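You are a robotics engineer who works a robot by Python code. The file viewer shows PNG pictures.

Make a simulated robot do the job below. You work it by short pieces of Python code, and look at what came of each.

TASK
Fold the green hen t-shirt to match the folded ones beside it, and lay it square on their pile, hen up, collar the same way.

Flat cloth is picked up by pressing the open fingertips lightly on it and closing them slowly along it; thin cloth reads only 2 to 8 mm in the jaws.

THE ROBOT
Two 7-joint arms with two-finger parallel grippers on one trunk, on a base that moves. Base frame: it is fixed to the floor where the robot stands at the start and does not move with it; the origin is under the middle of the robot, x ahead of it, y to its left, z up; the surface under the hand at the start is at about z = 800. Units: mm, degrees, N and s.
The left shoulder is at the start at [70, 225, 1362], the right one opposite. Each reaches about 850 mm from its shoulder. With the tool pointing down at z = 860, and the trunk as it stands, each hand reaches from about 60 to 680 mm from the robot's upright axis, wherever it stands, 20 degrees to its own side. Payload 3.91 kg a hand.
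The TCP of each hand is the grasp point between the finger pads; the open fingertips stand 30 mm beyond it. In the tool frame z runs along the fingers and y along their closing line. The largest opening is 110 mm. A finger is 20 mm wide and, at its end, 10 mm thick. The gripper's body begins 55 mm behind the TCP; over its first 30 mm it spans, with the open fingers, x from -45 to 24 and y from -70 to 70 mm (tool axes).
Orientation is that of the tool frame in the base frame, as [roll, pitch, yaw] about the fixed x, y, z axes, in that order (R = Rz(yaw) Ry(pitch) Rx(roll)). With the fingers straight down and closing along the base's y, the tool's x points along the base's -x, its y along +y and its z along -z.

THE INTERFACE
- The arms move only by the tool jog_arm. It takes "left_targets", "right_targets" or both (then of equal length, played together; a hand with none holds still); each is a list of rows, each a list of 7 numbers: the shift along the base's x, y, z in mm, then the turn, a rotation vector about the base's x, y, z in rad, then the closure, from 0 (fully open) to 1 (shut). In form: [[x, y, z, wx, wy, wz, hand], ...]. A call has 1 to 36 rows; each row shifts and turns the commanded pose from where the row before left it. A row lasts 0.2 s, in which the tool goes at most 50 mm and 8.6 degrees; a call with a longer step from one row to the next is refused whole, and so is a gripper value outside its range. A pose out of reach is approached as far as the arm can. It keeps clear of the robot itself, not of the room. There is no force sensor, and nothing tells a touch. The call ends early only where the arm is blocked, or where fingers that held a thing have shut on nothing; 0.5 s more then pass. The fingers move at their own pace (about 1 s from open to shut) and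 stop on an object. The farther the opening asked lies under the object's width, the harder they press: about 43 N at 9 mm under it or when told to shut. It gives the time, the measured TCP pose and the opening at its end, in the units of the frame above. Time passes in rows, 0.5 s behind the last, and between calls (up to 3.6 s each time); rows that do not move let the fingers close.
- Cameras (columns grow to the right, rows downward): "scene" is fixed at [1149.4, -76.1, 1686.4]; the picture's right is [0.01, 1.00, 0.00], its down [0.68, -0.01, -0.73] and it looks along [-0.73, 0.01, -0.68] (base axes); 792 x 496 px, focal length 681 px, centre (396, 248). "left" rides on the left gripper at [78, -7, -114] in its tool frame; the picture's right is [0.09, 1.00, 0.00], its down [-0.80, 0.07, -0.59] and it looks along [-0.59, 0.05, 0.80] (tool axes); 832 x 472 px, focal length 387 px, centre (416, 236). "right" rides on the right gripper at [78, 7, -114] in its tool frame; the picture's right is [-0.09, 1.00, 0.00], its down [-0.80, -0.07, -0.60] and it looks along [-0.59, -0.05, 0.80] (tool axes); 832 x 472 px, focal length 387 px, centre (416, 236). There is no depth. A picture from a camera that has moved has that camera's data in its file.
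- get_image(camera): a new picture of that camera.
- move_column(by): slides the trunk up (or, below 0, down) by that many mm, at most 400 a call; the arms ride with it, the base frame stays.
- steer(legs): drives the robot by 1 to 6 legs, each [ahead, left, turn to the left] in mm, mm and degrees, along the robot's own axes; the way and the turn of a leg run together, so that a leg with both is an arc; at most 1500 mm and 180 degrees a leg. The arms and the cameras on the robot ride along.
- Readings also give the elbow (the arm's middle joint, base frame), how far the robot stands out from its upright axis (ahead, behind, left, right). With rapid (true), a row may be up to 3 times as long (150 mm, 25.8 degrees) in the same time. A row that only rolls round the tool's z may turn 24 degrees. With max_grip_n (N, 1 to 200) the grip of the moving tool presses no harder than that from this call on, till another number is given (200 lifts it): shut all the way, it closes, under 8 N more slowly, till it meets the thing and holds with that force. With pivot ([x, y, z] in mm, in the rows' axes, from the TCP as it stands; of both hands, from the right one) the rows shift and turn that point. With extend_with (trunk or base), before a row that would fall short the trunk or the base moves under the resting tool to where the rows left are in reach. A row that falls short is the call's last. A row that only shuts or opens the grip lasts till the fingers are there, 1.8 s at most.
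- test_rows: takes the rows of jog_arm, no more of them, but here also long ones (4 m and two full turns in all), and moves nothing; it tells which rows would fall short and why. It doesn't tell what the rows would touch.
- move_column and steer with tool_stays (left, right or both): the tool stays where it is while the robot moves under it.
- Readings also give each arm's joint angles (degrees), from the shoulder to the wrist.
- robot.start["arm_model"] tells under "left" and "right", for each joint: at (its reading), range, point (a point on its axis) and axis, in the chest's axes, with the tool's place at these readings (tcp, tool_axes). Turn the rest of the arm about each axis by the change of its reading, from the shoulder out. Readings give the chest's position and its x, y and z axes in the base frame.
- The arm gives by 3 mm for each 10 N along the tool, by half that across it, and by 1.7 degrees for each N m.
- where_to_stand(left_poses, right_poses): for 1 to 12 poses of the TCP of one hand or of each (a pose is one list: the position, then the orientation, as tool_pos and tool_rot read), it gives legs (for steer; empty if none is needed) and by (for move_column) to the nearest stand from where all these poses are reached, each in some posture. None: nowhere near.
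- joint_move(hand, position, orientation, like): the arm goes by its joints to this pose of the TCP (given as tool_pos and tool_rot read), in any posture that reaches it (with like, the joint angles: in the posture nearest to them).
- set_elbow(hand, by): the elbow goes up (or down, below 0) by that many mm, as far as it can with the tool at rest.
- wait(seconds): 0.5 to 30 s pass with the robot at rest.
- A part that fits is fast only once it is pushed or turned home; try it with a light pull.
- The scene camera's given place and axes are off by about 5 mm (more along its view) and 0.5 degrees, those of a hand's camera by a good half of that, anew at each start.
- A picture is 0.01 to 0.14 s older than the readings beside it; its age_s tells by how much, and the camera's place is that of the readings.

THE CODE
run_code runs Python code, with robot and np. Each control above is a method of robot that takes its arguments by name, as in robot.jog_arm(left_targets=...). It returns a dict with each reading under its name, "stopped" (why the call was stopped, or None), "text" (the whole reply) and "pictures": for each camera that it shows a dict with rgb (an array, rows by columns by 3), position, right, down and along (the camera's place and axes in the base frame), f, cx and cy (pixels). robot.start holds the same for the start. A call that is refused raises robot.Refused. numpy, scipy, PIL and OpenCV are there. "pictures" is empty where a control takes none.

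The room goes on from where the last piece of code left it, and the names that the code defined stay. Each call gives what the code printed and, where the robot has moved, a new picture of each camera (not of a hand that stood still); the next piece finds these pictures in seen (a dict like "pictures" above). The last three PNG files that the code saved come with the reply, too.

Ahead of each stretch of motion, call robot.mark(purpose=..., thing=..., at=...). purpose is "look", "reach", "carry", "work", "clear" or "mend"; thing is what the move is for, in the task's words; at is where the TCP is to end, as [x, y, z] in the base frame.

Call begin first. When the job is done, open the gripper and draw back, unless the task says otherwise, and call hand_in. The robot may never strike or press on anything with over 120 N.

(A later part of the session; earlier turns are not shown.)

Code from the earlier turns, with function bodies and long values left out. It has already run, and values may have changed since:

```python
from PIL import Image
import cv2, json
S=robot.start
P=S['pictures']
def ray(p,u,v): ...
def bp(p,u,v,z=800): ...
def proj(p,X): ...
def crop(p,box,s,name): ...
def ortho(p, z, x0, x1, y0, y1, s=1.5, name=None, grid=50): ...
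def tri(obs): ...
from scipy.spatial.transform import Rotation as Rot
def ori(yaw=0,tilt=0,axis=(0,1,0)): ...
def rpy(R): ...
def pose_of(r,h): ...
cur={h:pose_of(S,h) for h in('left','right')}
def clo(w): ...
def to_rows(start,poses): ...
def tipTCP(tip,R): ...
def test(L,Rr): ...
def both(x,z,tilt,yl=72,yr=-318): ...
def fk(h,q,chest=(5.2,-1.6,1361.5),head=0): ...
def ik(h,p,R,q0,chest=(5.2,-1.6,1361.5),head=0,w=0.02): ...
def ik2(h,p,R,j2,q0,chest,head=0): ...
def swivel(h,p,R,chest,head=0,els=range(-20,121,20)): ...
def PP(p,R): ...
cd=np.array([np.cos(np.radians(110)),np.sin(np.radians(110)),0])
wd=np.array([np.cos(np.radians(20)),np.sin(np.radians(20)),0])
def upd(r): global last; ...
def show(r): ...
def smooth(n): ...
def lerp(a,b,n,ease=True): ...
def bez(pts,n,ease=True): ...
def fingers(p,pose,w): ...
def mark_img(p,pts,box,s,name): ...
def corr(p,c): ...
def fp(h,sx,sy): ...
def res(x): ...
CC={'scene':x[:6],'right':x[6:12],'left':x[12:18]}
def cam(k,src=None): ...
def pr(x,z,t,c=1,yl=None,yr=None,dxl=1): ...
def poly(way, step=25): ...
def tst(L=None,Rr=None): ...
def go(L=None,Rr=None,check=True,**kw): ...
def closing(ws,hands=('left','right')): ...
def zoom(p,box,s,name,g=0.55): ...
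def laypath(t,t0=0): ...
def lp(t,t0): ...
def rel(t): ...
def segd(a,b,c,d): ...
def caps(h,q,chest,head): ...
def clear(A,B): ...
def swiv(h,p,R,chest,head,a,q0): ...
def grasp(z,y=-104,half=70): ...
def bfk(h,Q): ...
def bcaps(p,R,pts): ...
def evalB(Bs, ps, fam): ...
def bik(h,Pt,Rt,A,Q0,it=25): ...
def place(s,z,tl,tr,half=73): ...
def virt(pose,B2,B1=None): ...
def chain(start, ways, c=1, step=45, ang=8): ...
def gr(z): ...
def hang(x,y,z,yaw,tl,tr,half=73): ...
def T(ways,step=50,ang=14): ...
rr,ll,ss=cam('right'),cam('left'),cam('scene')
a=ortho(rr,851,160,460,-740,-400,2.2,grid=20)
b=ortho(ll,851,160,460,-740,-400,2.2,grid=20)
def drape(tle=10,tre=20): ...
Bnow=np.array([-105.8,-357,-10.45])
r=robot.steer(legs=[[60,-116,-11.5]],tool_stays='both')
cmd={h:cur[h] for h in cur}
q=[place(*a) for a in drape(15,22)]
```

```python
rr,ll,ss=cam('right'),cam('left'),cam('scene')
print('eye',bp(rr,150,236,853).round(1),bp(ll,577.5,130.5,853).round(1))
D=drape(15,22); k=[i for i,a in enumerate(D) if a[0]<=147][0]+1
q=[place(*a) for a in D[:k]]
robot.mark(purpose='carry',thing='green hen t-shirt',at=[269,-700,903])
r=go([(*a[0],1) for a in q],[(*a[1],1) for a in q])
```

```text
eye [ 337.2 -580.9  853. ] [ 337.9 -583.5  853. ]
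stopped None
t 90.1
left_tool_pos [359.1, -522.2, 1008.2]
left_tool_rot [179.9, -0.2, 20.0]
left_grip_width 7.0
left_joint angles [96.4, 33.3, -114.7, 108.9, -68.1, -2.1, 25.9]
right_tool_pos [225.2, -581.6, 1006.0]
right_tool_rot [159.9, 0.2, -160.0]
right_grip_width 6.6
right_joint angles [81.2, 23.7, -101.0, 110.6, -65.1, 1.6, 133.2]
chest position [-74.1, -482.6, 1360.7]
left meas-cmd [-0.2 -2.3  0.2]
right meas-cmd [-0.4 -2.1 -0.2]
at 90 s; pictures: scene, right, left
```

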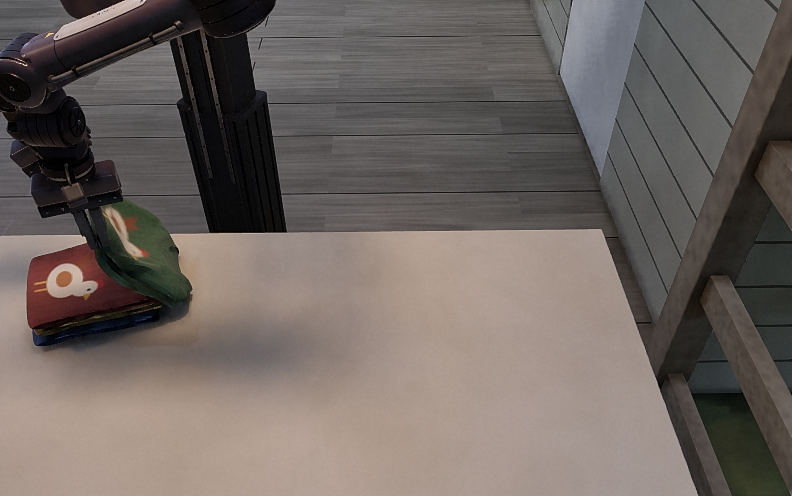

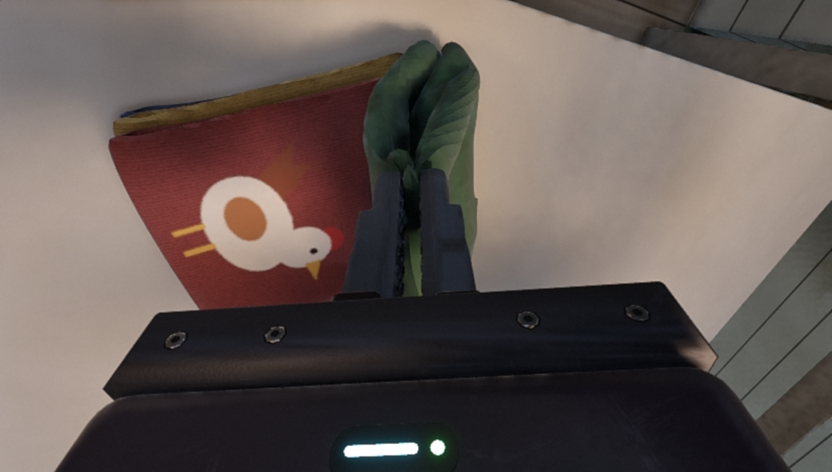

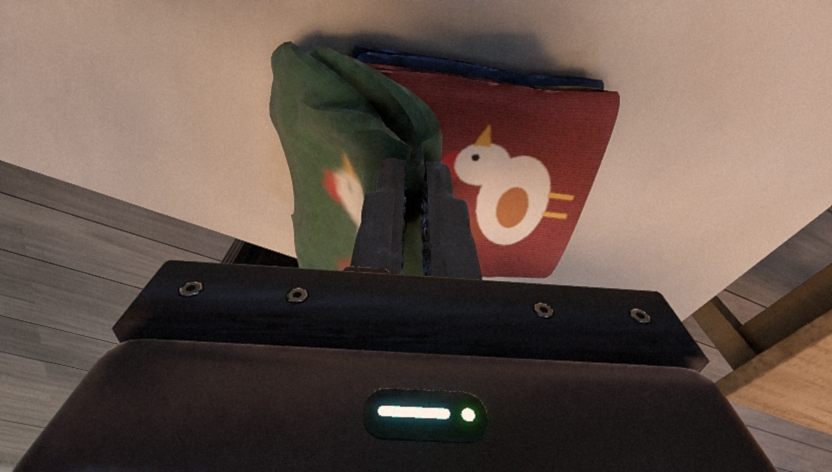

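```python
zoom(seen['scene'],(10,170,230,360),5,'a.png')
fe=np.array([341,-681,0.])
way=[(130,970,1,20),(112,960,3,20),(94,947,6,21),(77,933,9,22),(61,918,11,22),(47,904,13,22),(35,892,15,22),(26,883,15,22),(20,877,15,22)]
q=[place(*a) for a in way]
r=go([(*a[0],1) for a in q],[(*a[1],1) for a in q])
```

```text
stopped None
t 93.0
left_tool_pos [404.8, -646.9, 905.7]
left_tool_rot [-164.9, -0.1, 19.9]
left_grip_width 7.0
left_joint angles [78.7, -13.7, -127.0, 37.3, -74.8, 21.0, 6.3]
right_tool_pos [268.8, -699.6, 905.3]
right_tool_rot [157.8, 0.2, -160.0]
right_grip_width 6.6
right_joint angles [75.6, 30.5, -109.4, 89.2, -56.7, 9.1, 105.8]
chest position [-74.6, -483.5, 1359.9]
left meas-cmd [-0.6 -2.4 -0.3]
right meas-cmd [-0.6 -1.9  0.5]
at 93 s; pictures: scene, right, left, a.png
```

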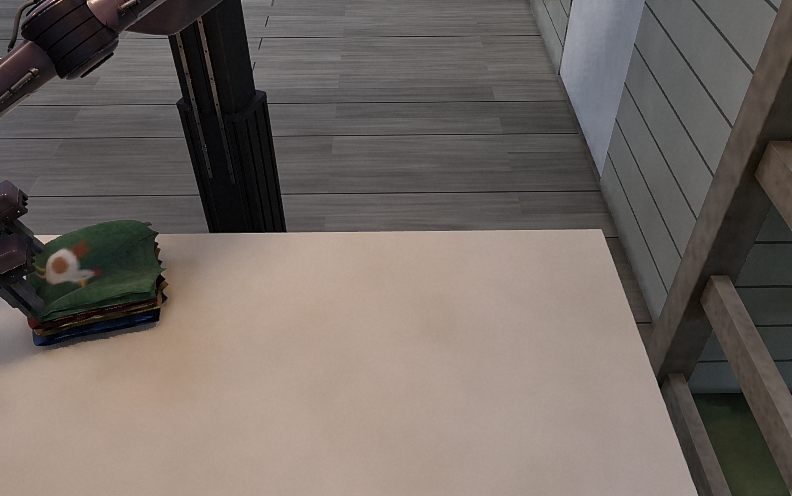

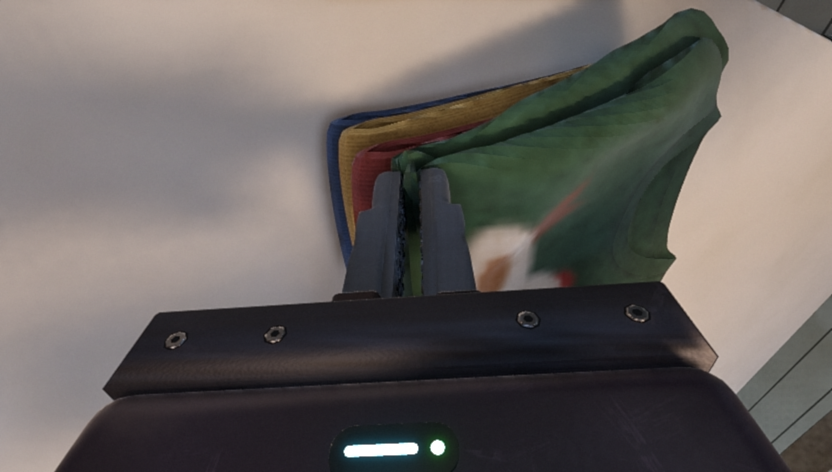

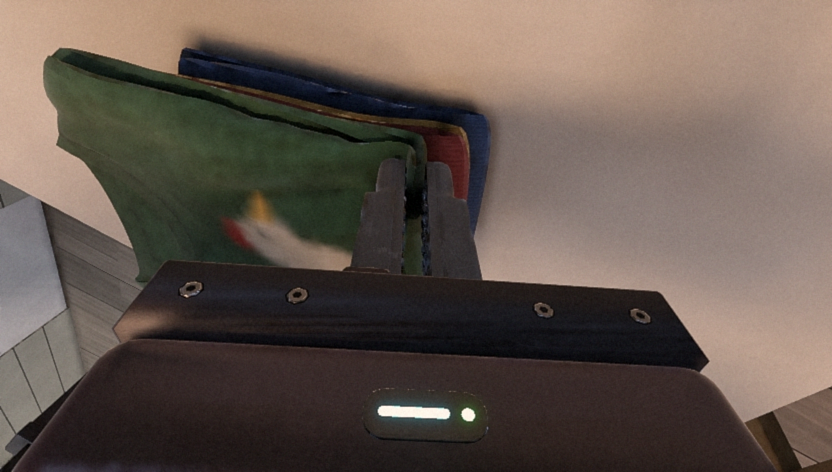

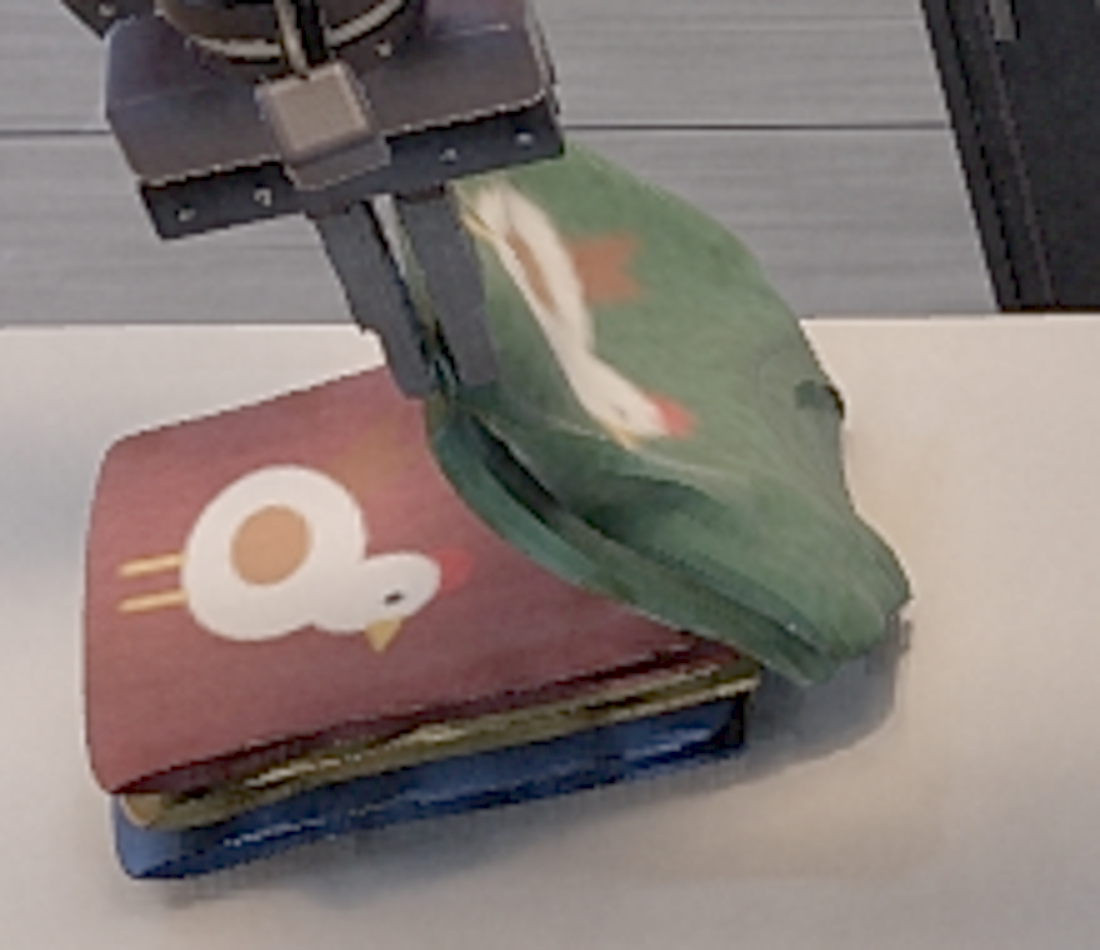

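```python
rr,ll,ss=cam('right'),cam('left'),cam('scene')
zoom(seen['scene'],(0,200,200,360),6,'a.png')
def sw(X): d=np.array(X)-np.array([340,-679,0]); return np.round([d@cd,d@wd,X[2]],1)
for nm,obs in {'far tip':[(ll,57,145),(ss,165,270),(rr,676,259)],'near tip':[(rr,721,117),(ss,158,233),(ll,136,282)],'far hem corner':[(ll,60,48),(ss,157,296)],'near hem corner':[(rr,693,8),(ss,140,220)]}.items():
    X,e=tri(obs); print(nm,sw(X),e)
a=ortho(rr,872,150,460,-740,-400,2.2,grid=20);b=ortho(ll,872,150,460,-740,-400,2.2,grid=20)
Image.fromarray((255*(np.hstack([a,b])/255.)**.7).astype('u1')).save('p.png')
```

```text
far tip [220.1  48.7 873.8] [array([ 1.4, -0.8]), array([ 0.5, -1.1]), array([-1.8,  0.9])]
near tip [218.6 -59.4 867.7] [array([-1.4,  0.1]), array([-0.1, -0.5]), array([-0.3, -0.7])]
far hem corner [198.6  99.9 866.7] [array([ 0.9, -1.1]), array([-0. , -0.4])]
near hem corner [ 189.  -120.4  854.8] [array([ 6. , -3.3]), array([-0.5,  1.3])]
at 93 s; pictures: a.png, p.png
```

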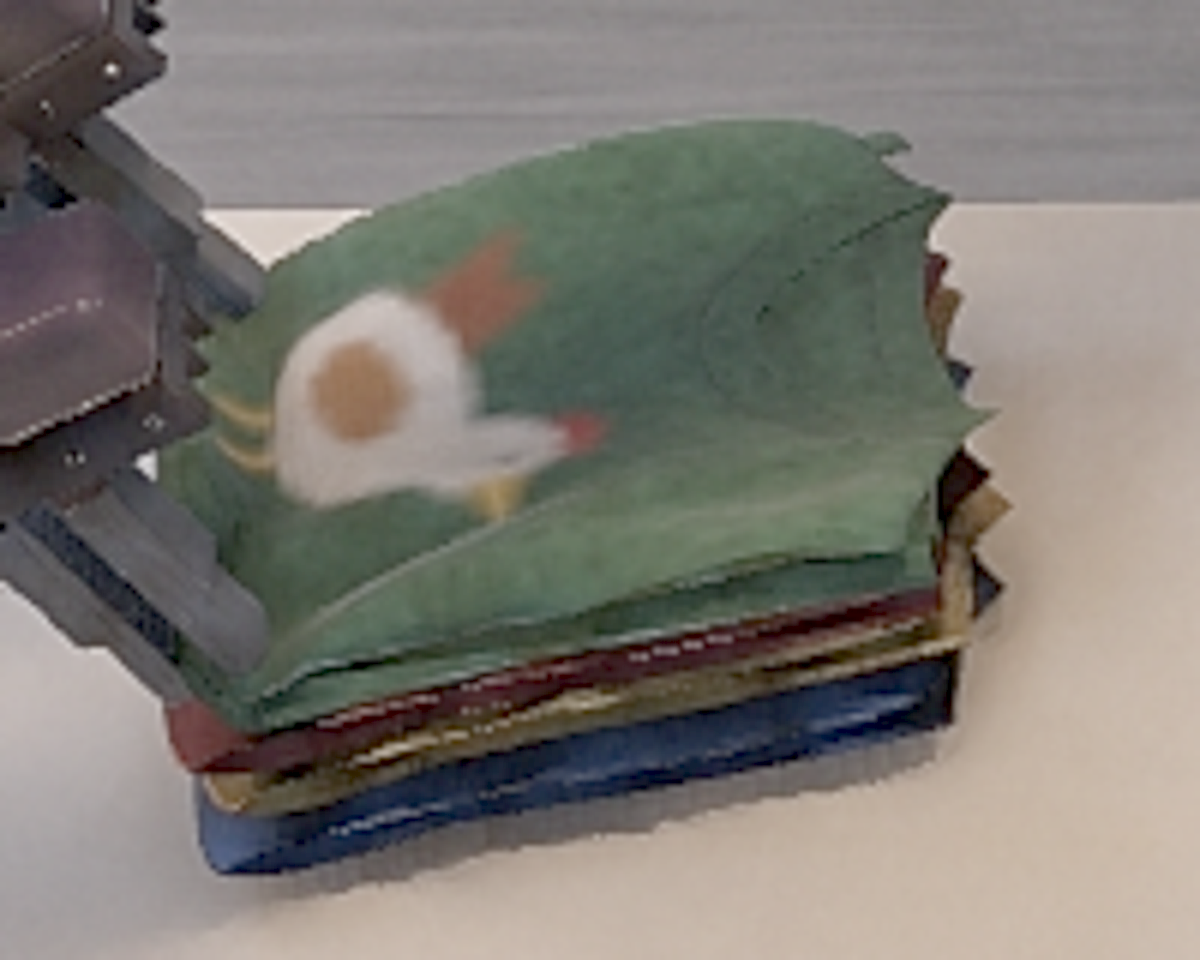

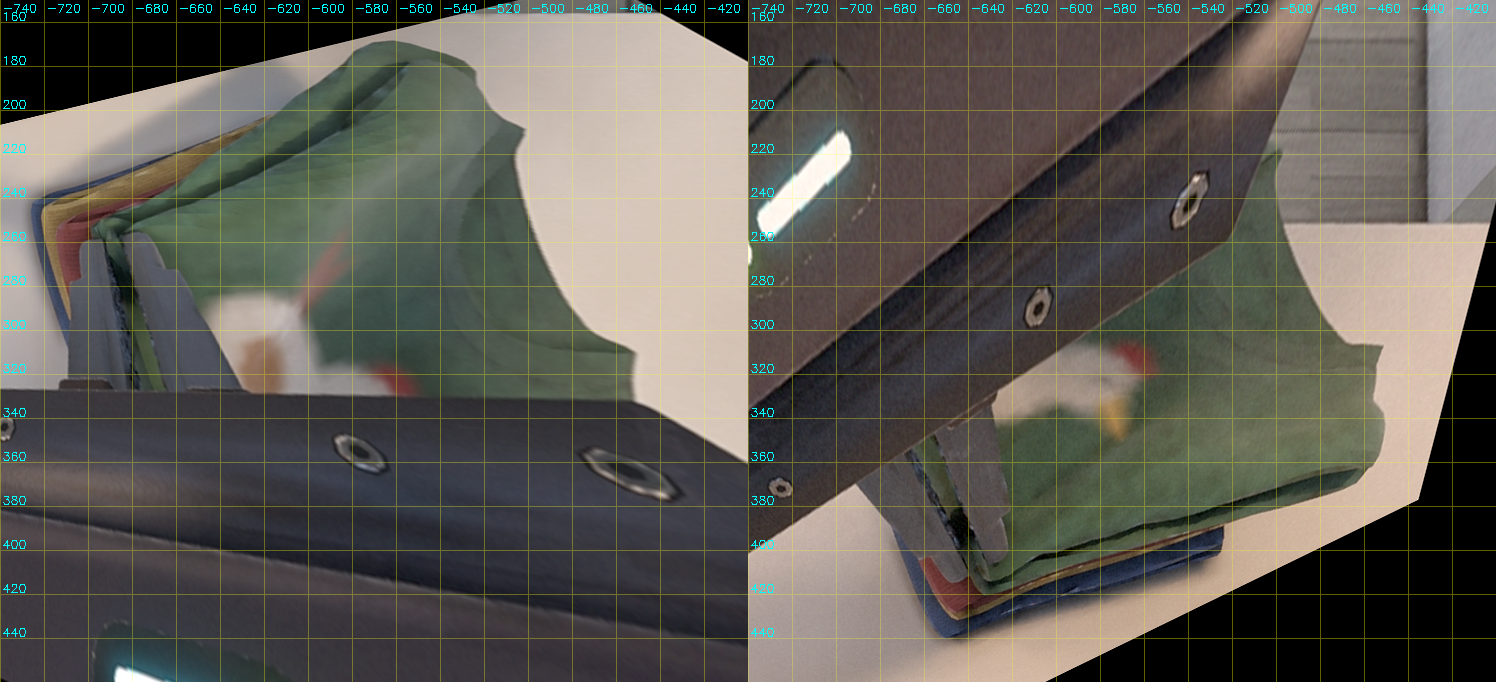

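```python
way=[(19,876,15,22,16),(18,877,15,22,28),(17,879,15,22,38),(14,889,15,22,44),(10,905,14,20,48),(6,930,10,15,52),(4,955,5,10,52)]
q=[(place(*a[:4],half=73+(0 if i<5 else 4*(i-4))),clo(a[4])) for i,a in enumerate(way)]
robot.mark(purpose='clear',thing='green hen t-shirt',at=[265,-710,985])
r=go([(*a[0],c) for a,c in q],[(*a[1],c) for a,c in q])
```

```text
stopped None
t 95.6
left_tool_pos [416.2, -652.8, 985.0]
left_tool_rot [-175.0, -0.1, 19.8]
left_grip_width 52.1
left_joint angles [90.0, 2.9, -114.0, 64.9, -72.8, 10.9, 14.7]
right_tool_pos [265.1, -710.2, 985.6]
right_tool_rot [169.9, 0.3, -160.1]
right_grip_width 52.1
right_joint angles [86.3, 33.1, -107.0, 104.4, -67.1, 0.7, 118.5]
chest position [-74.1, -483.5, 1360.4]
left meas-cmd [-0.4 -0.8  0.1]
right meas-cmd [-0.2 -0.4  1.1]
at 96 s; pictures: scene, right, left
```

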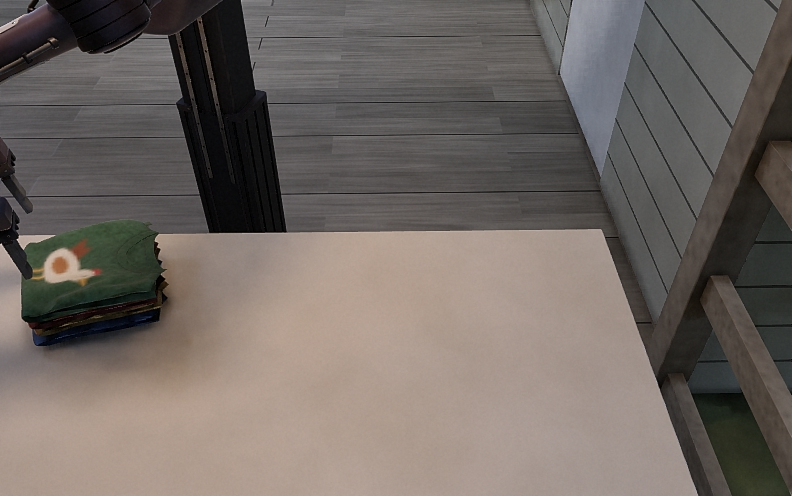

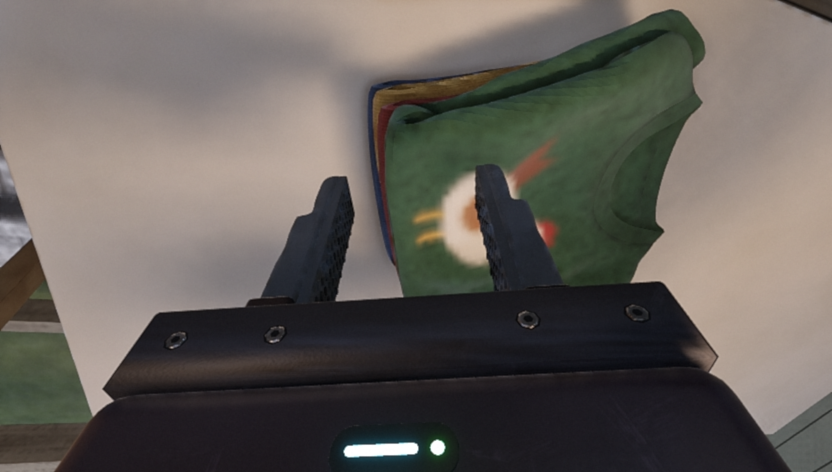

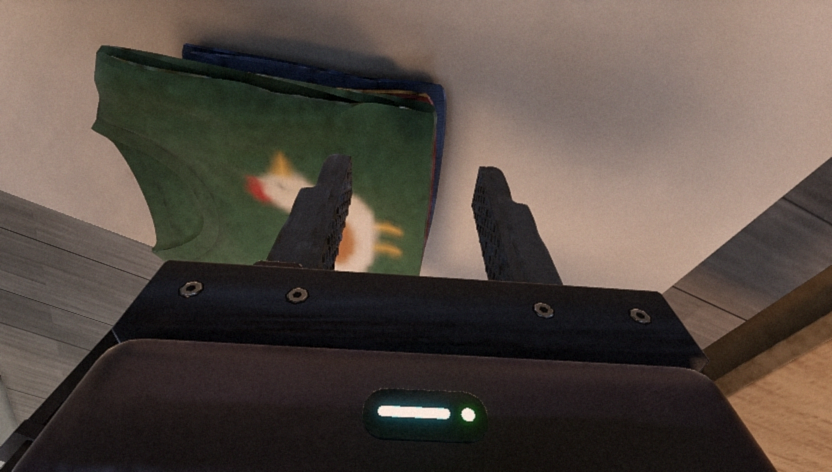

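```python
rr,ll,ss=cam('right'),cam('left'),cam('scene')
def W3(s,w,z): return np.array([340,-679,0])+cd*s+wd*w+[0,0,z]
def overlay(p,box,s,name,zs=(865,)):
    im=np.array(Image.fromarray(p['rgb']).crop(box).resize(((box[2]-box[0])*s,(box[3]-box[1])*s),Image.BICUBIC)); im=(255*(im/255.)**.6).astype('u1')
    for z,c in zip(zs,((255,255,0),(0,255,255))):
        pts=np.array([(proj(p,W3(a,b,z))-box[:2])*s for a,b in ((0,-89),(0,89),(205,89),(205,-89))]).astype('i4'); cv2.polylines(im,[pts],True,c,1)
    Image.fromarray(im).save(name)
overlay(rr,(340,0,740,310),3,'a.png',(860,880)); overlay(ll,(70,20,470,290),3,'b.png',(860,880)); overlay(ss,(0,200,200,360),6,'c.png',(860,880))
for nm,obs in {'far tip':[(ll,91,127),(ss,165.5,268.7),(rr,664,232)],'near tip':[(rr,703,102),(ss,158,233),(ll,153,251)],'far hem corner':[(ll,100,46),(ss,156,296)],'leg':[(rr,415,239),(ll,401,231)],'comb':[(rr,556,232),(ll,246,183),(ss,101,271)],'tail':[(rr,553,139),(ss,85,239)]}.items():
    X,e=tri(obs); print(nm,sw(X),e)
```

```text
far tip [220.7  48.1 872.8] [array([0.7, 1.9]), array([0.4, 0.4]), array([-0.3,  0.9])]
near tip [218.8 -60.1 866.5] [array([-1.9,  0.3]), array([ 0.1, -0.2]), array([-0.8,  0.4])]
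far hem corner [197.4 100.2 867.6] [array([ 0.9, -0.9]), array([ 0.1, -0.5])]
leg [ 10.    1.4 880.7] [array([ 1.3, -0.2]), array([1.3, 0.1])]
comb [118.9  22.1 877.9] [array([0.6, 0.9]), array([0.7, 2.3]), array([0.3, 0.8])]
tail [ 99.6 -61.3 888.4] [array([-0.5,  0.2]), array([ 0.1, -0.1])]
at 96 s; pictures: a.png, b.png, c.png
```

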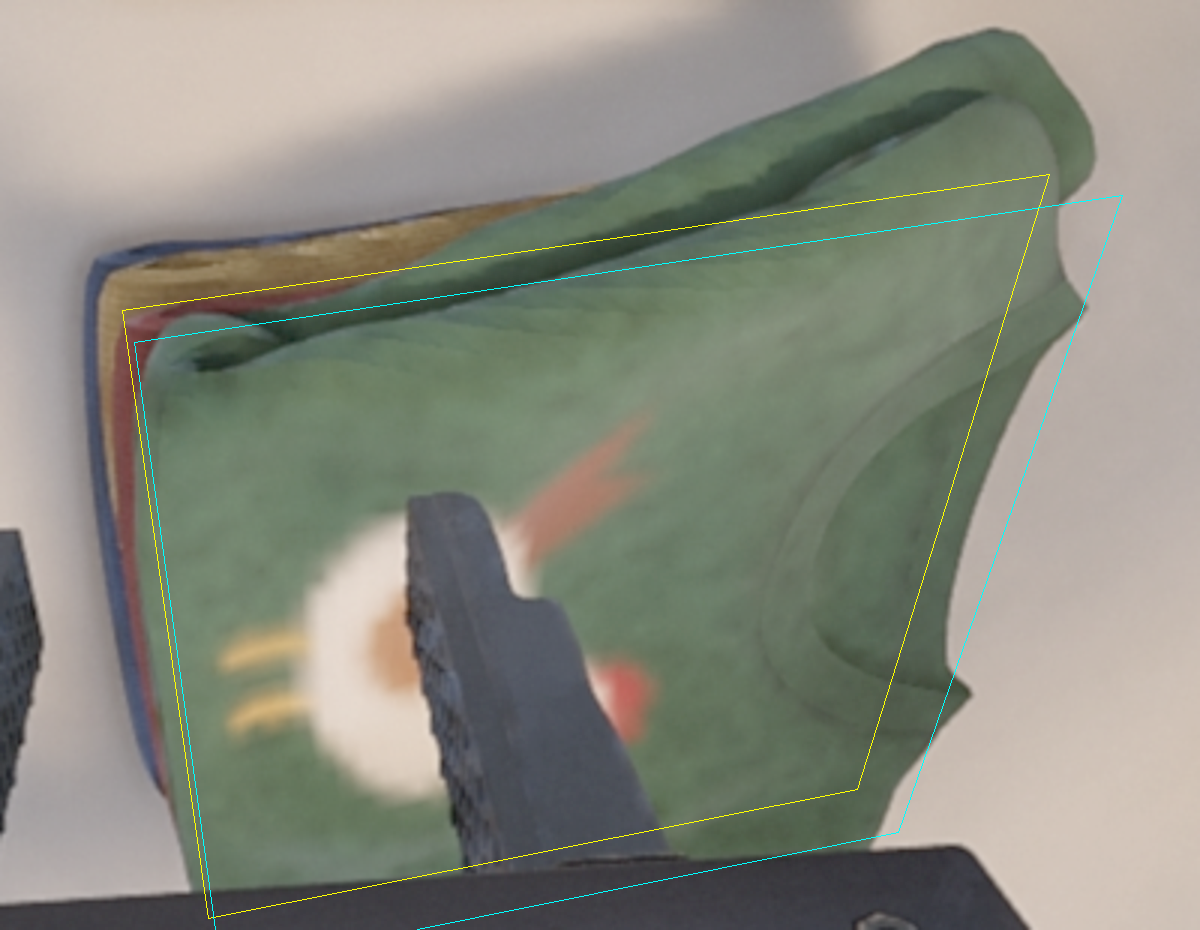

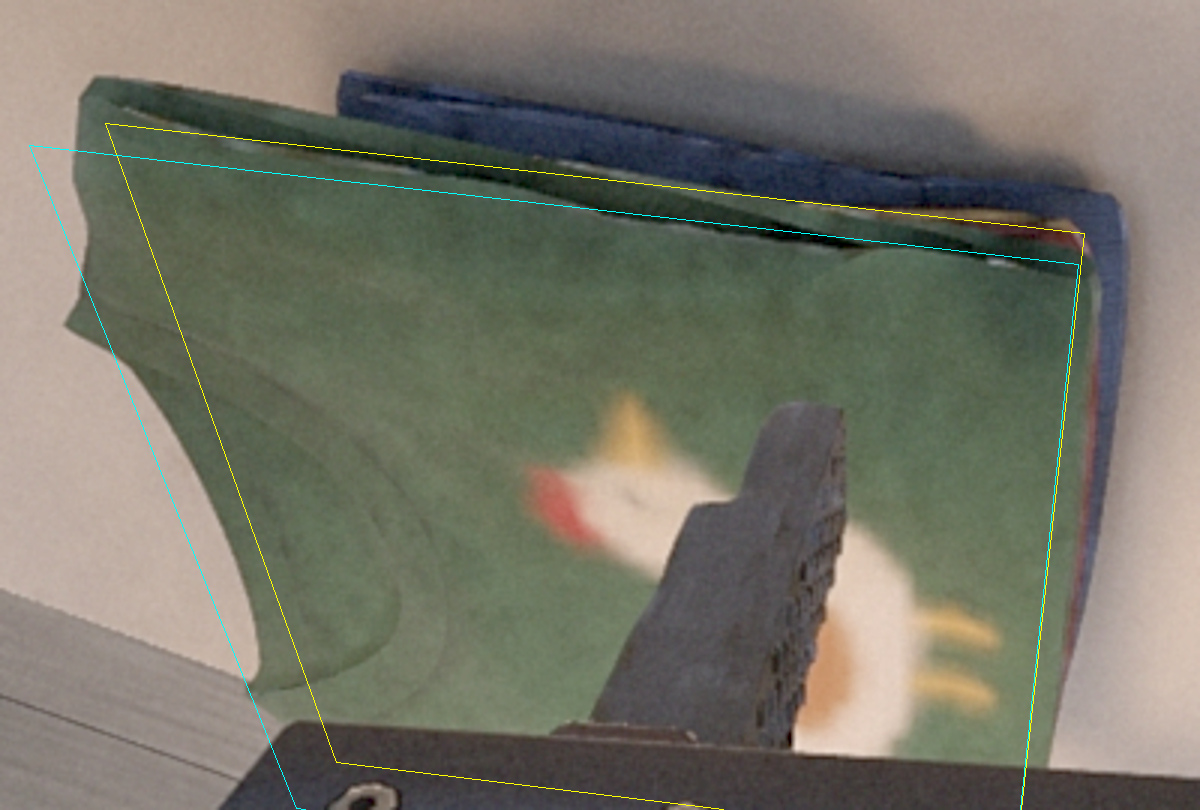

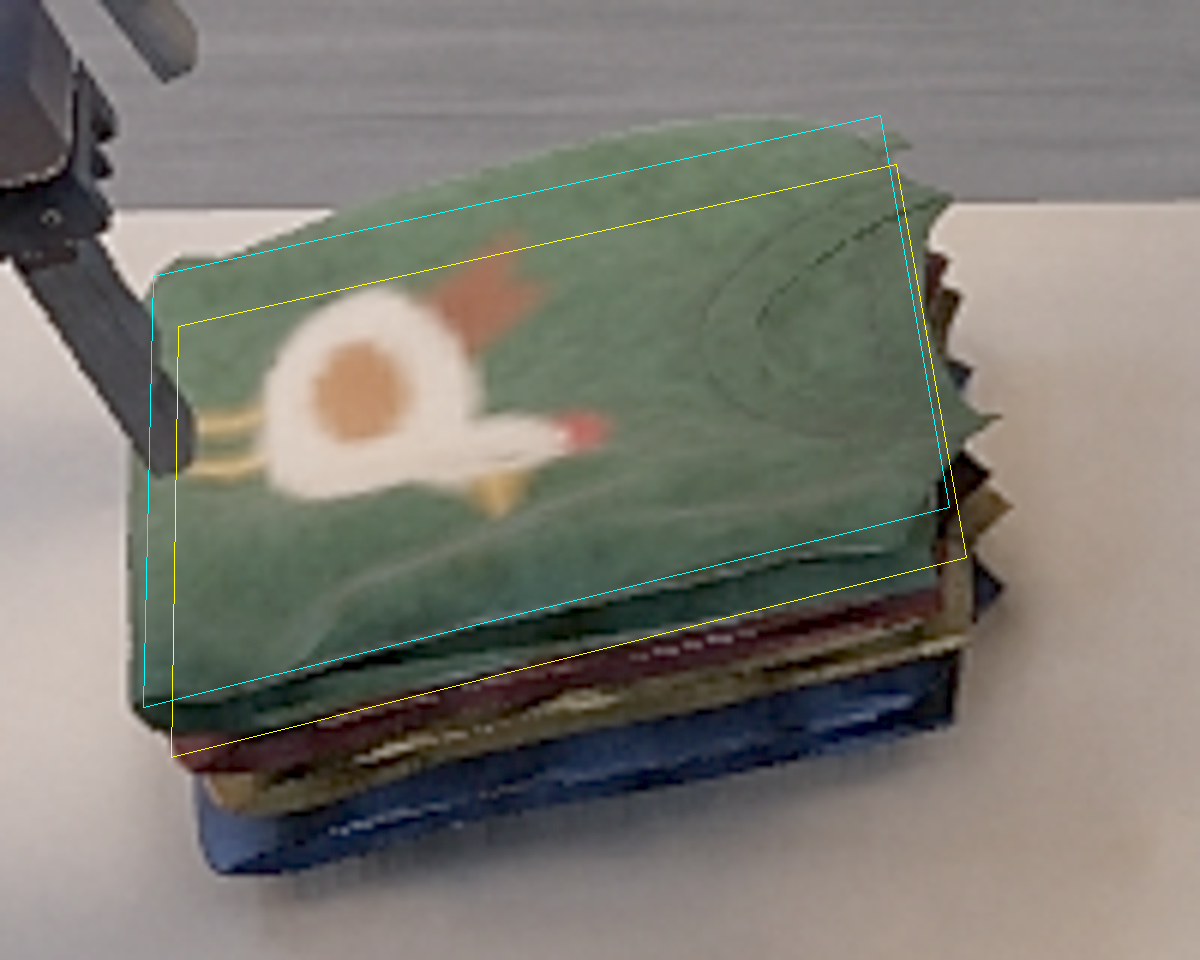

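```python
keep={'r':rr,'l':ll,'s':ss}
for nm,(u,v) in {'low1':(440,252),'low2':(600,185),'low3':(800,105),'low4':(930,45),'low5':(995,28),'low6':(1095,150),'top1':(500,290),'top2':(750,215),'top3':(900,140),'top4':(1000,95)}.items():
    print(nm,[sw(bp(rr,340+u/3,v/3,z)) for z in (850,862,875,888)])
print('cam',sw(rr['position']))
# earlier pose of the right camera, for a second view of the hem corner
def campose(h,pos,rot):
    R=Rot.from_euler('xyz',rot,degrees=True); p0_,R0_=pose_of(S,h); c=corr(P[h],CC[h]); M=R*R0_.inv(); q=dict(c)
    q['position']=M.apply(np.array(c['position'])-p0_)+pos
    for k in('right','down','along'): q[k]=M.apply(c[k])
    return q
rp=campose('right',[268.8,-699.6,905.3],[157.8,0.2,-160.0]); print('prev cam',sw(rp['position']))
for nm,(u,v) in {'low5':(693,8),'low6':(728,55),'top4':(706,38)}.items(): print(nm,[sw(bp(rp,u,v,z)) for z in (850,862,875,888)])
print('scene hem end',[sw(bp(ss,905/6,200+140/6,z)) for z in (850,862,875,888)])
def at(s,w,z,yaw,lean=0):
    R=ori(yaw,lean,cd); return tipTCP(W3(s,w,z),R),R
Rr=[(*at(100,-130,940,20),clo(52)),(*at(160,-140,900,20),clo(52)),(*at(160,-140,850,20),clo(52)),(*at(160,-100,862,20),clo(52)),(*at(160,-120,930,20),clo(52))]
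print(tst(None,Rr))
```

```text
low1 [array([ 70. , -88.4, 850. ]), array([ 65.8, -92. , 862. ]), array([ 61.3, -95.9, 875. ]), array([ 56.8, -99.9, 888. ])]
low2 [array([105.2, -97.4, 850. ]), array([  99.3, -100.6,  862. ]), array([  93. , -104.1,  875. ]), array([  86.6, -107.5,  888. ])]
low3 [array([ 148.5, -107.8,  850. ]), array([ 140.6, -110.5,  862. ]), array([ 131.9, -113.4,  875. ]), array([ 123.3, -116.3,  888. ])]
low4 [array([ 175.9, -115.9,  850. ]), array([ 166.6, -118.2,  862. ]), array([ 156.5, -120.7,  875. ]), array([ 146.4, -123.2,  888. ])]
low5 [array([ 190.2, -117.5,  850. ]), array([ 180.2, -119.7,  862. ]), array([ 169.4, -122.1,  875. ]), array([ 158.5, -124.5,  888. ])]
low6 [array([224.1, -89.8, 850. ]), array([212.5, -93.4, 862. ]), array([199.9, -97.2, 875. ]), array([ 187.3, -101.1,  888. ])]
top1 [array([ 84. , -78.3, 850. ]), array([ 79.1, -82.4, 862. ]), array([ 73.9, -86.9, 875. ]), array([ 68.7, -91.4, 888. ])]
top2 [array([141.4, -86.6, 850. ]), array([133.7, -90.3, 862. ]), array([125.5, -94.3, 875. ]), array([117.2, -98.4, 888. ])]
top3 [array([174.1, -97.9, 850. ]), array([ 164.9, -101.1,  862. ]), array([ 154.9, -104.5,  875. ]), array([ 144.9, -107.9,  888. ])]
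top4 [array([ 195.8, -104.3,  850. ]), array([ 185.5, -107.1,  862. ]), array([ 174.4, -110.2,  875. ]), array([ 163.3, -113.3,  888. ])]
cam [ -15.6 -163.1 1097.1]
prev cam [ -30.4 -155.8 1012. ]
low5 [array([ 191.6, -118. ,  850. ]), array([ 175.1, -120.8,  862. ]), array([ 157.3, -123.8,  875. ]), array([ 139.5, -126.9,  888. ])]
low6 [array([233.9, -88.4, 850. ]), array([214.3, -93.4, 862. ]), array([193.1, -98.8, 875. ]), array([ 171.9, -104.2,  888. ])]
top4 [array([ 209.4, -101.2,  850. ]), array([ 191.6, -105.2,  862. ]), array([ 172.4, -109.6,  875. ]), array([ 153.1, -114. ,  888. ])]
scene hem end [array([ 207.7, -113.1,  850. ]), array([208.8, -97.6, 862. ]), array([210.1, -80.9, 875. ]), array([211.3, -64.1, 888. ])]
every row is in reach
at 96 s; pictures: scene
```

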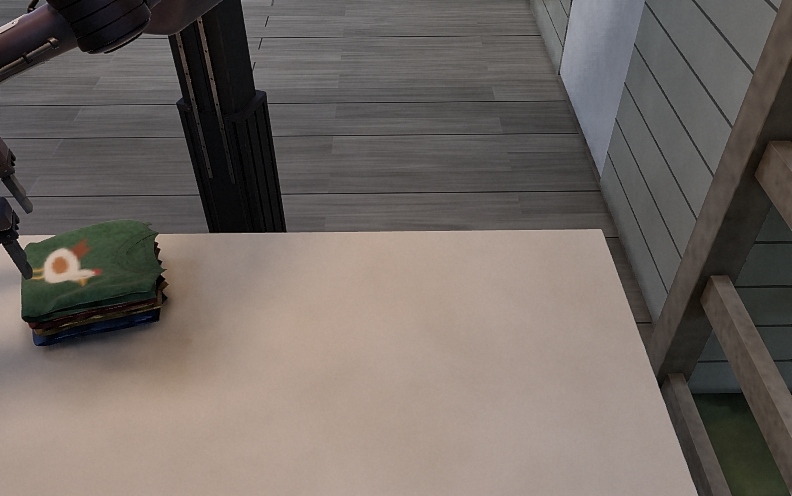

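```python
n=11; c=clo(52)
def path_side(h,w_end,z_end,yaw):
    p,R=cmd[h]; tip=p+30*R.apply([0,0,1]); Rt=ori(yaw)
    B=bez([tip,W3(110,w_end*.95,960),W3(157,w_end*1.03,950),W3(157,w_end,z_end)],n)
    Rs=[l[1] for l in lerp((p,R,c),(p,Rt,c),n-3)]+[Rt]*3
    return [(tipTCP(b,q),q,c) for b,q in zip(B,Rs)]
L=path_side('left',122,852,-160); Rr=path_side('right',-140,841,20)
print([sw(a[0]-[0,0,30]) for a in Rr])
push=[(-128,842,117,853),(-116,846,111,855),(-107,852,106,857),(-100,858,102,859),(-94,864,100,861)]
L2=[(*at(157,a[2],a[3],-160),c) for a in push]; R2=[(*at(157,a[0],a[1],20),c) for a in push]
t=tst(L+L2,Rr+R2); print(t)
if 'every row' in t:
    robot.mark(purpose='mend',thing='green hen t-shirt',at=[float(a) for a in R2[-1][0].round()])
    r=go(L,Rr)
```

```text
[array([ 14.9, -89.3, 955.3]), array([ 38. , -99.7, 955.7]), array([  62.9, -110.4,  954.9]), array([  87.2, -120.2,  951.8]), array([ 109. , -128.3,  945.4]), array([ 127. , -134.3,  934.9]), array([ 140.5, -138.1,  919.9]), array([ 149.5, -140.2,  901. ]), array([ 154.4, -140.8,  879.8]), array([ 156.5, -140.6,  858.7]), array([ 157., -140.,  841.])]
every row is in reach
stopped None
t 98.9
left_tool_pos [400.7, -491.3, 882.3]
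left_tool_rot [-179.8, -0.2, 20.0]
left_grip_width 52.1
left_joint angles [83.2, 31.3, -122.7, 90.5, -53.9, -6.5, 10.7]
right_tool_pos [155.0, -580.9, 871.6]
right_tool_rot [-179.9, 0.1, -160.1]
right_grip_width 52.1
right_joint angles [70.7, 8.7, -119.4, 105.8, -63.4, -27.3, 143.9]
chest position [-74.3, -481.2, 1360.5]
left meas-cmd [-0.2 -1.6  0.3]
right meas-cmd [ 0.3 -1.5  0.6]
at 99 s; pictures: scene, right, left
```

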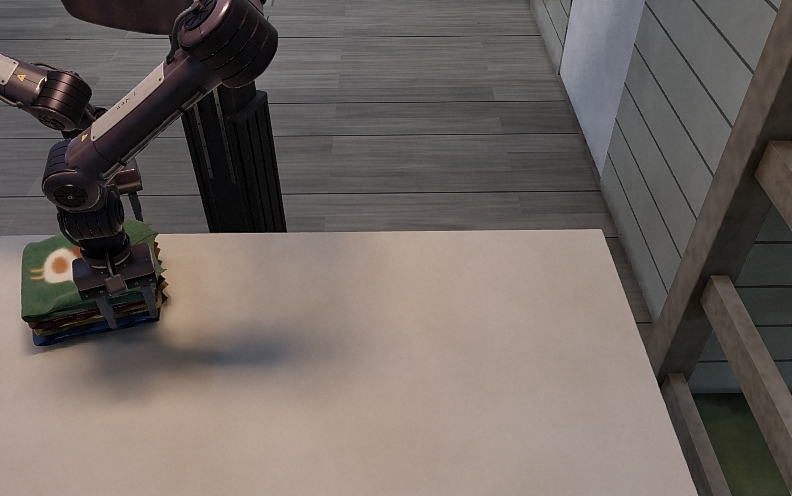

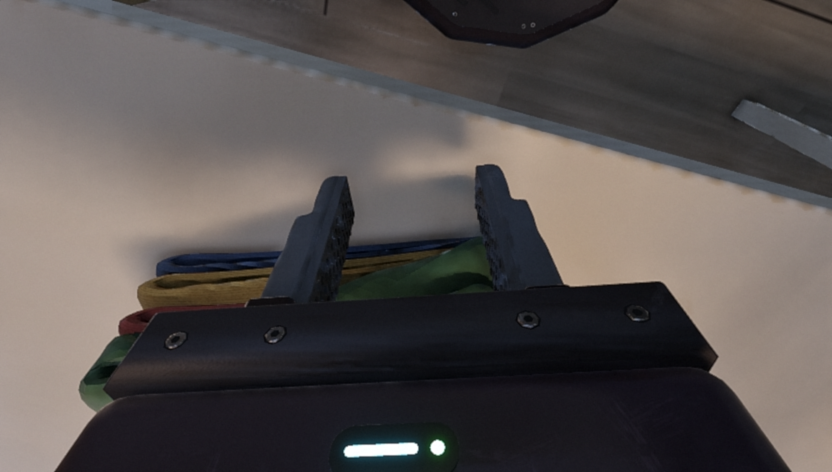

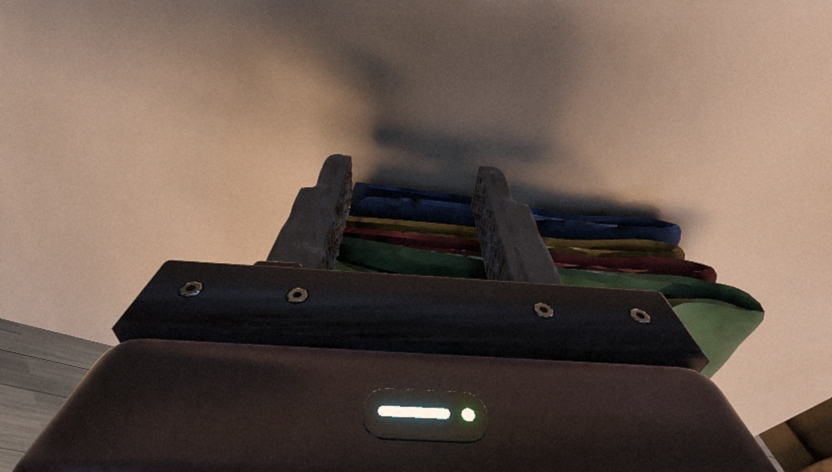

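```python
def hitw(p,u,v,w):
    o,d=ray(p,u,v); t=(w-(o-W3(0,0,0))@wd)/(d@wd); return sw(o+d*t)
rr=cam('right'); print(hitw(rr,478,238,-115),hitw(rr,400,268,-103),hitw(rr,400,265,-97),hitw(cam('left'),360,238,98))
robot.mark(purpose='mend',thing='green hen t-shirt',at=[float(a) for a in R2[-1][0].round()])
push=[(-130,840,117,852),(-120,843,112,854),(-112,847,108,856),(-105,852,104,858),(-99,858,101,860),(-93,864,99,862)]
L2=[(*at(157,a[2],a[3],-160),c) for a in push]; R2=[(*at(157,a[0],a[1],20),c) for a in push]
r=go(L2,R2)
```

```text
[ 182.7 -115.   844.2] [ 146.  -103.   847.2] [145.1 -97.  838. ] [177.7  98.  863.4]
stopped None
t 100.6
left_tool_pos [379.6, -499.2, 892.4]
left_tool_rot [-179.9, -0.3, 20.0]
left_grip_width 52.1
left_joint angles [83.7, 31.2, -121.6, 94.9, -55.8, -8.6, 14.6]
right_tool_pos [199.2, -565.2, 894.3]
right_tool_rot [-180.0, 0.0, -160.0]
right_grip_width 52.1
right_joint angles [73.9, 4.9, -115.2, 100.7, -66.6, -20.9, 143.3]
chest position [-73.9, -480.7, 1360.0]
left meas-cmd [ 0.3 -1.6  0.4]
right meas-cmd [ 0.3 -1.9  0.3]
at 101 s; pictures: scene, right, left
```

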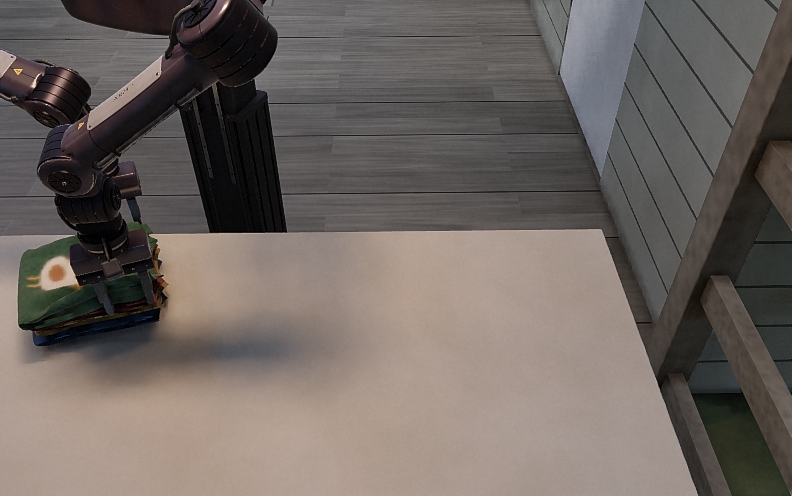

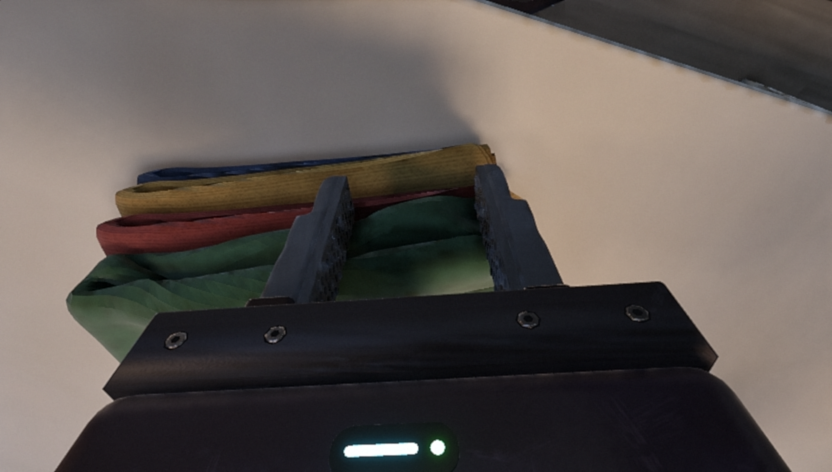

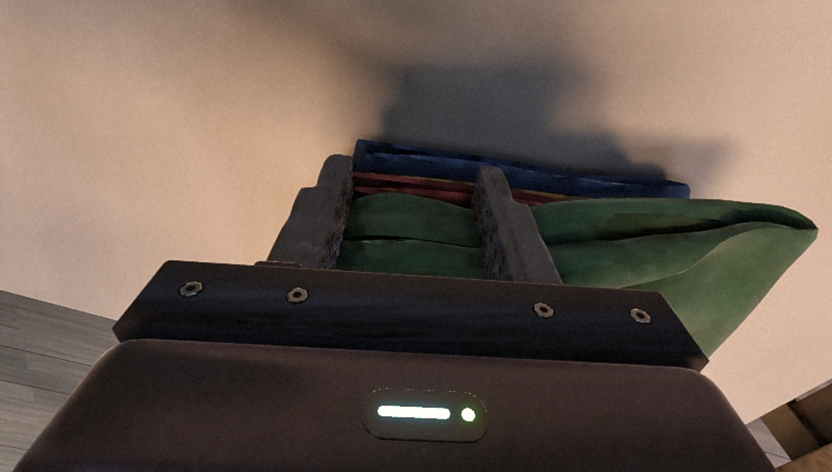

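```python
out=[(157,-100,866,104,863),(157,-110,874,113,870),(150,-118,895,122,892),(130,-122,925,126,922),(105,-122,950,126,948),(90,-122,962,126,960)]
L2=[(*at(a[0],a[3],a[4],-160),c) for a in out]; R2=[(*at(a[0],a[1],a[2],20),c) for a in out]
robot.mark(purpose='clear',thing='green hen t-shirt',at=[float(a) for a in R2[-1][0].round()])
r=go(L2,R2)
```

```text
stopped None
t 102.6
left_tool_pos [427.1, -553.4, 989.9]
left_tool_rot [-179.8, -0.2, 20.0]
left_grip_width 52.1
left_joint angles [93.2, 25.9, -114.6, 89.2, -67.0, 2.9, 15.2]
right_tool_pos [194.4, -638.5, 992.2]
right_tool_rot [180.0, 0.1, -160.2]
right_grip_width 52.1
right_joint angles [89.6, 20.2, -111.5, 120.0, -71.2, -11.4, 146.4]
chest position [-74.1, -481.8, 1360.5]
left meas-cmd [-0.5 -2.1 -0.1]
right meas-cmd [-0.2 -2.3  0.2]
at 103 s; pictures: scene, right, left
```

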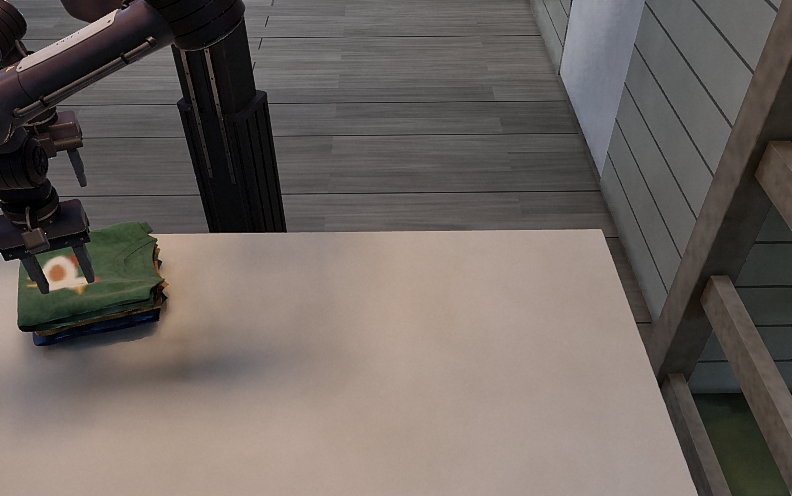

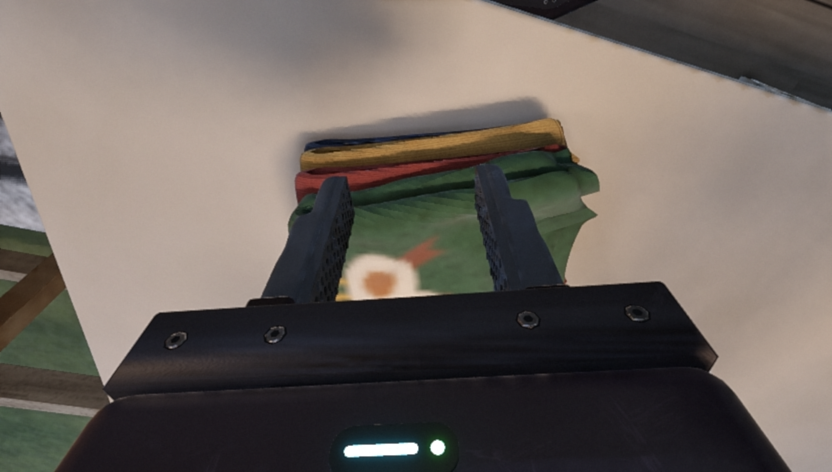

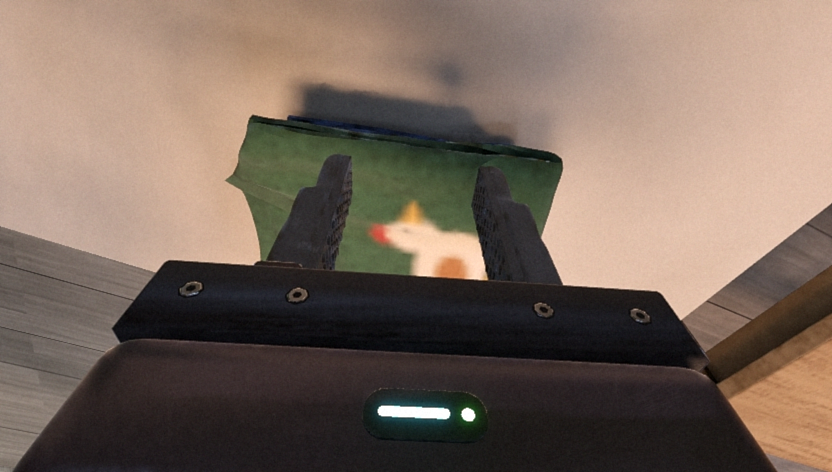

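```python
rr,ll,ss=cam('right'),cam('left'),cam('scene')
overlay(rr,(270,100,630,310),4,'a.png',(860,880)); overlay(ll,(210,90,590,290),4,'b.png',(860,880)); overlay(ss,(0,200,200,360),6,'c.png',(860,880))
for nm,obs in {'far tip':[(ll,226,180),(ss,164.5,278)],'near tip':[(rr,598,215),(ss,157,239)],'far hem corner':[(ll,252,116),(ss,153,299)],'far fold corner':[(ll,561,158),(ss,21,329)],'beak':[(ll,414,199),(ss,80,294)],'tail':[(rr,438,238)]}.items():
    if len(obs)>1: X,e=tri(obs); print(nm,sw(X),e)
for u,v in ((292,215),(360,192),(450,170),(545,151),(570,152)): print([sw(bp(rr,u,v,z)) for z in (856,864,872)])
for u,v in ((252,116),(350,128),(450,139),(550,152),(562,162)): print([sw(bp(ll,u,v,z)) for z in (856,864,872)])
```

```text
far tip [215.   66.2 869.2] [array([-0.8,  0.9]), array([-0.2,  0.5])]
near tip [215.  -38.2 870.6] [array([ 0.3, -0. ]), array([-0.2,  0.1])]
far hem corner [190.5 113.  871.6] [array([-3.2,  2.6]), array([-0.9,  1.3])]
far fold corner [ -6.7 106.2 875.1] [array([-1.6, -0.6]), array([-0.8, -0.1])]
beak [ 85.1  73.4 886.5] [array([-0.6,  0.2]), array([-0.3,  0.2])]
[array([-12. , -49.7, 856. ]), array([ -8.5, -54.7, 864. ]), array([ -5.1, -59.7, 872. ])]
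[array([ 43.4, -64.9, 856. ]), array([ 45. , -69.4, 864. ]), array([ 46.7, -73.9, 872. ])]
[array([110. , -76.7, 856. ]), array([109.6, -80.8, 864. ]), array([109.1, -84.9, 872. ])]
[array([175.7, -85.1, 856. ]), array([173.1, -89. , 864. ]), array([170.6, -92.8, 872. ])]
[array([193. , -82.8, 856. ]), array([189.9, -86.7, 864. ]), array([186.7, -90.6, 872. ])]
[array([194.5, 108.9, 856. ]), array([191.4, 112. , 864. ]), array([188.2, 115. , 872. ])]
[array([130.6, 106.5, 856. ]), array([129.5, 109.6, 864. ]), array([128.3, 112.7, 872. ])]
[array([ 63. , 104.7, 856. ]), array([ 64. , 107.9, 864. ]), array([ 65., 111., 872.])]
[array([ -7.4, 101.5, 856. ]), array([ -4.1, 104.7, 864. ]), array([ -0.9, 108. , 872. ])]
[array([-18. ,  94.8, 856. ]), array([-14.4,  98.3, 864. ]), array([-10.8, 101.8, 872. ])]
at 103 s; pictures: a.png, b.png, c.png
```

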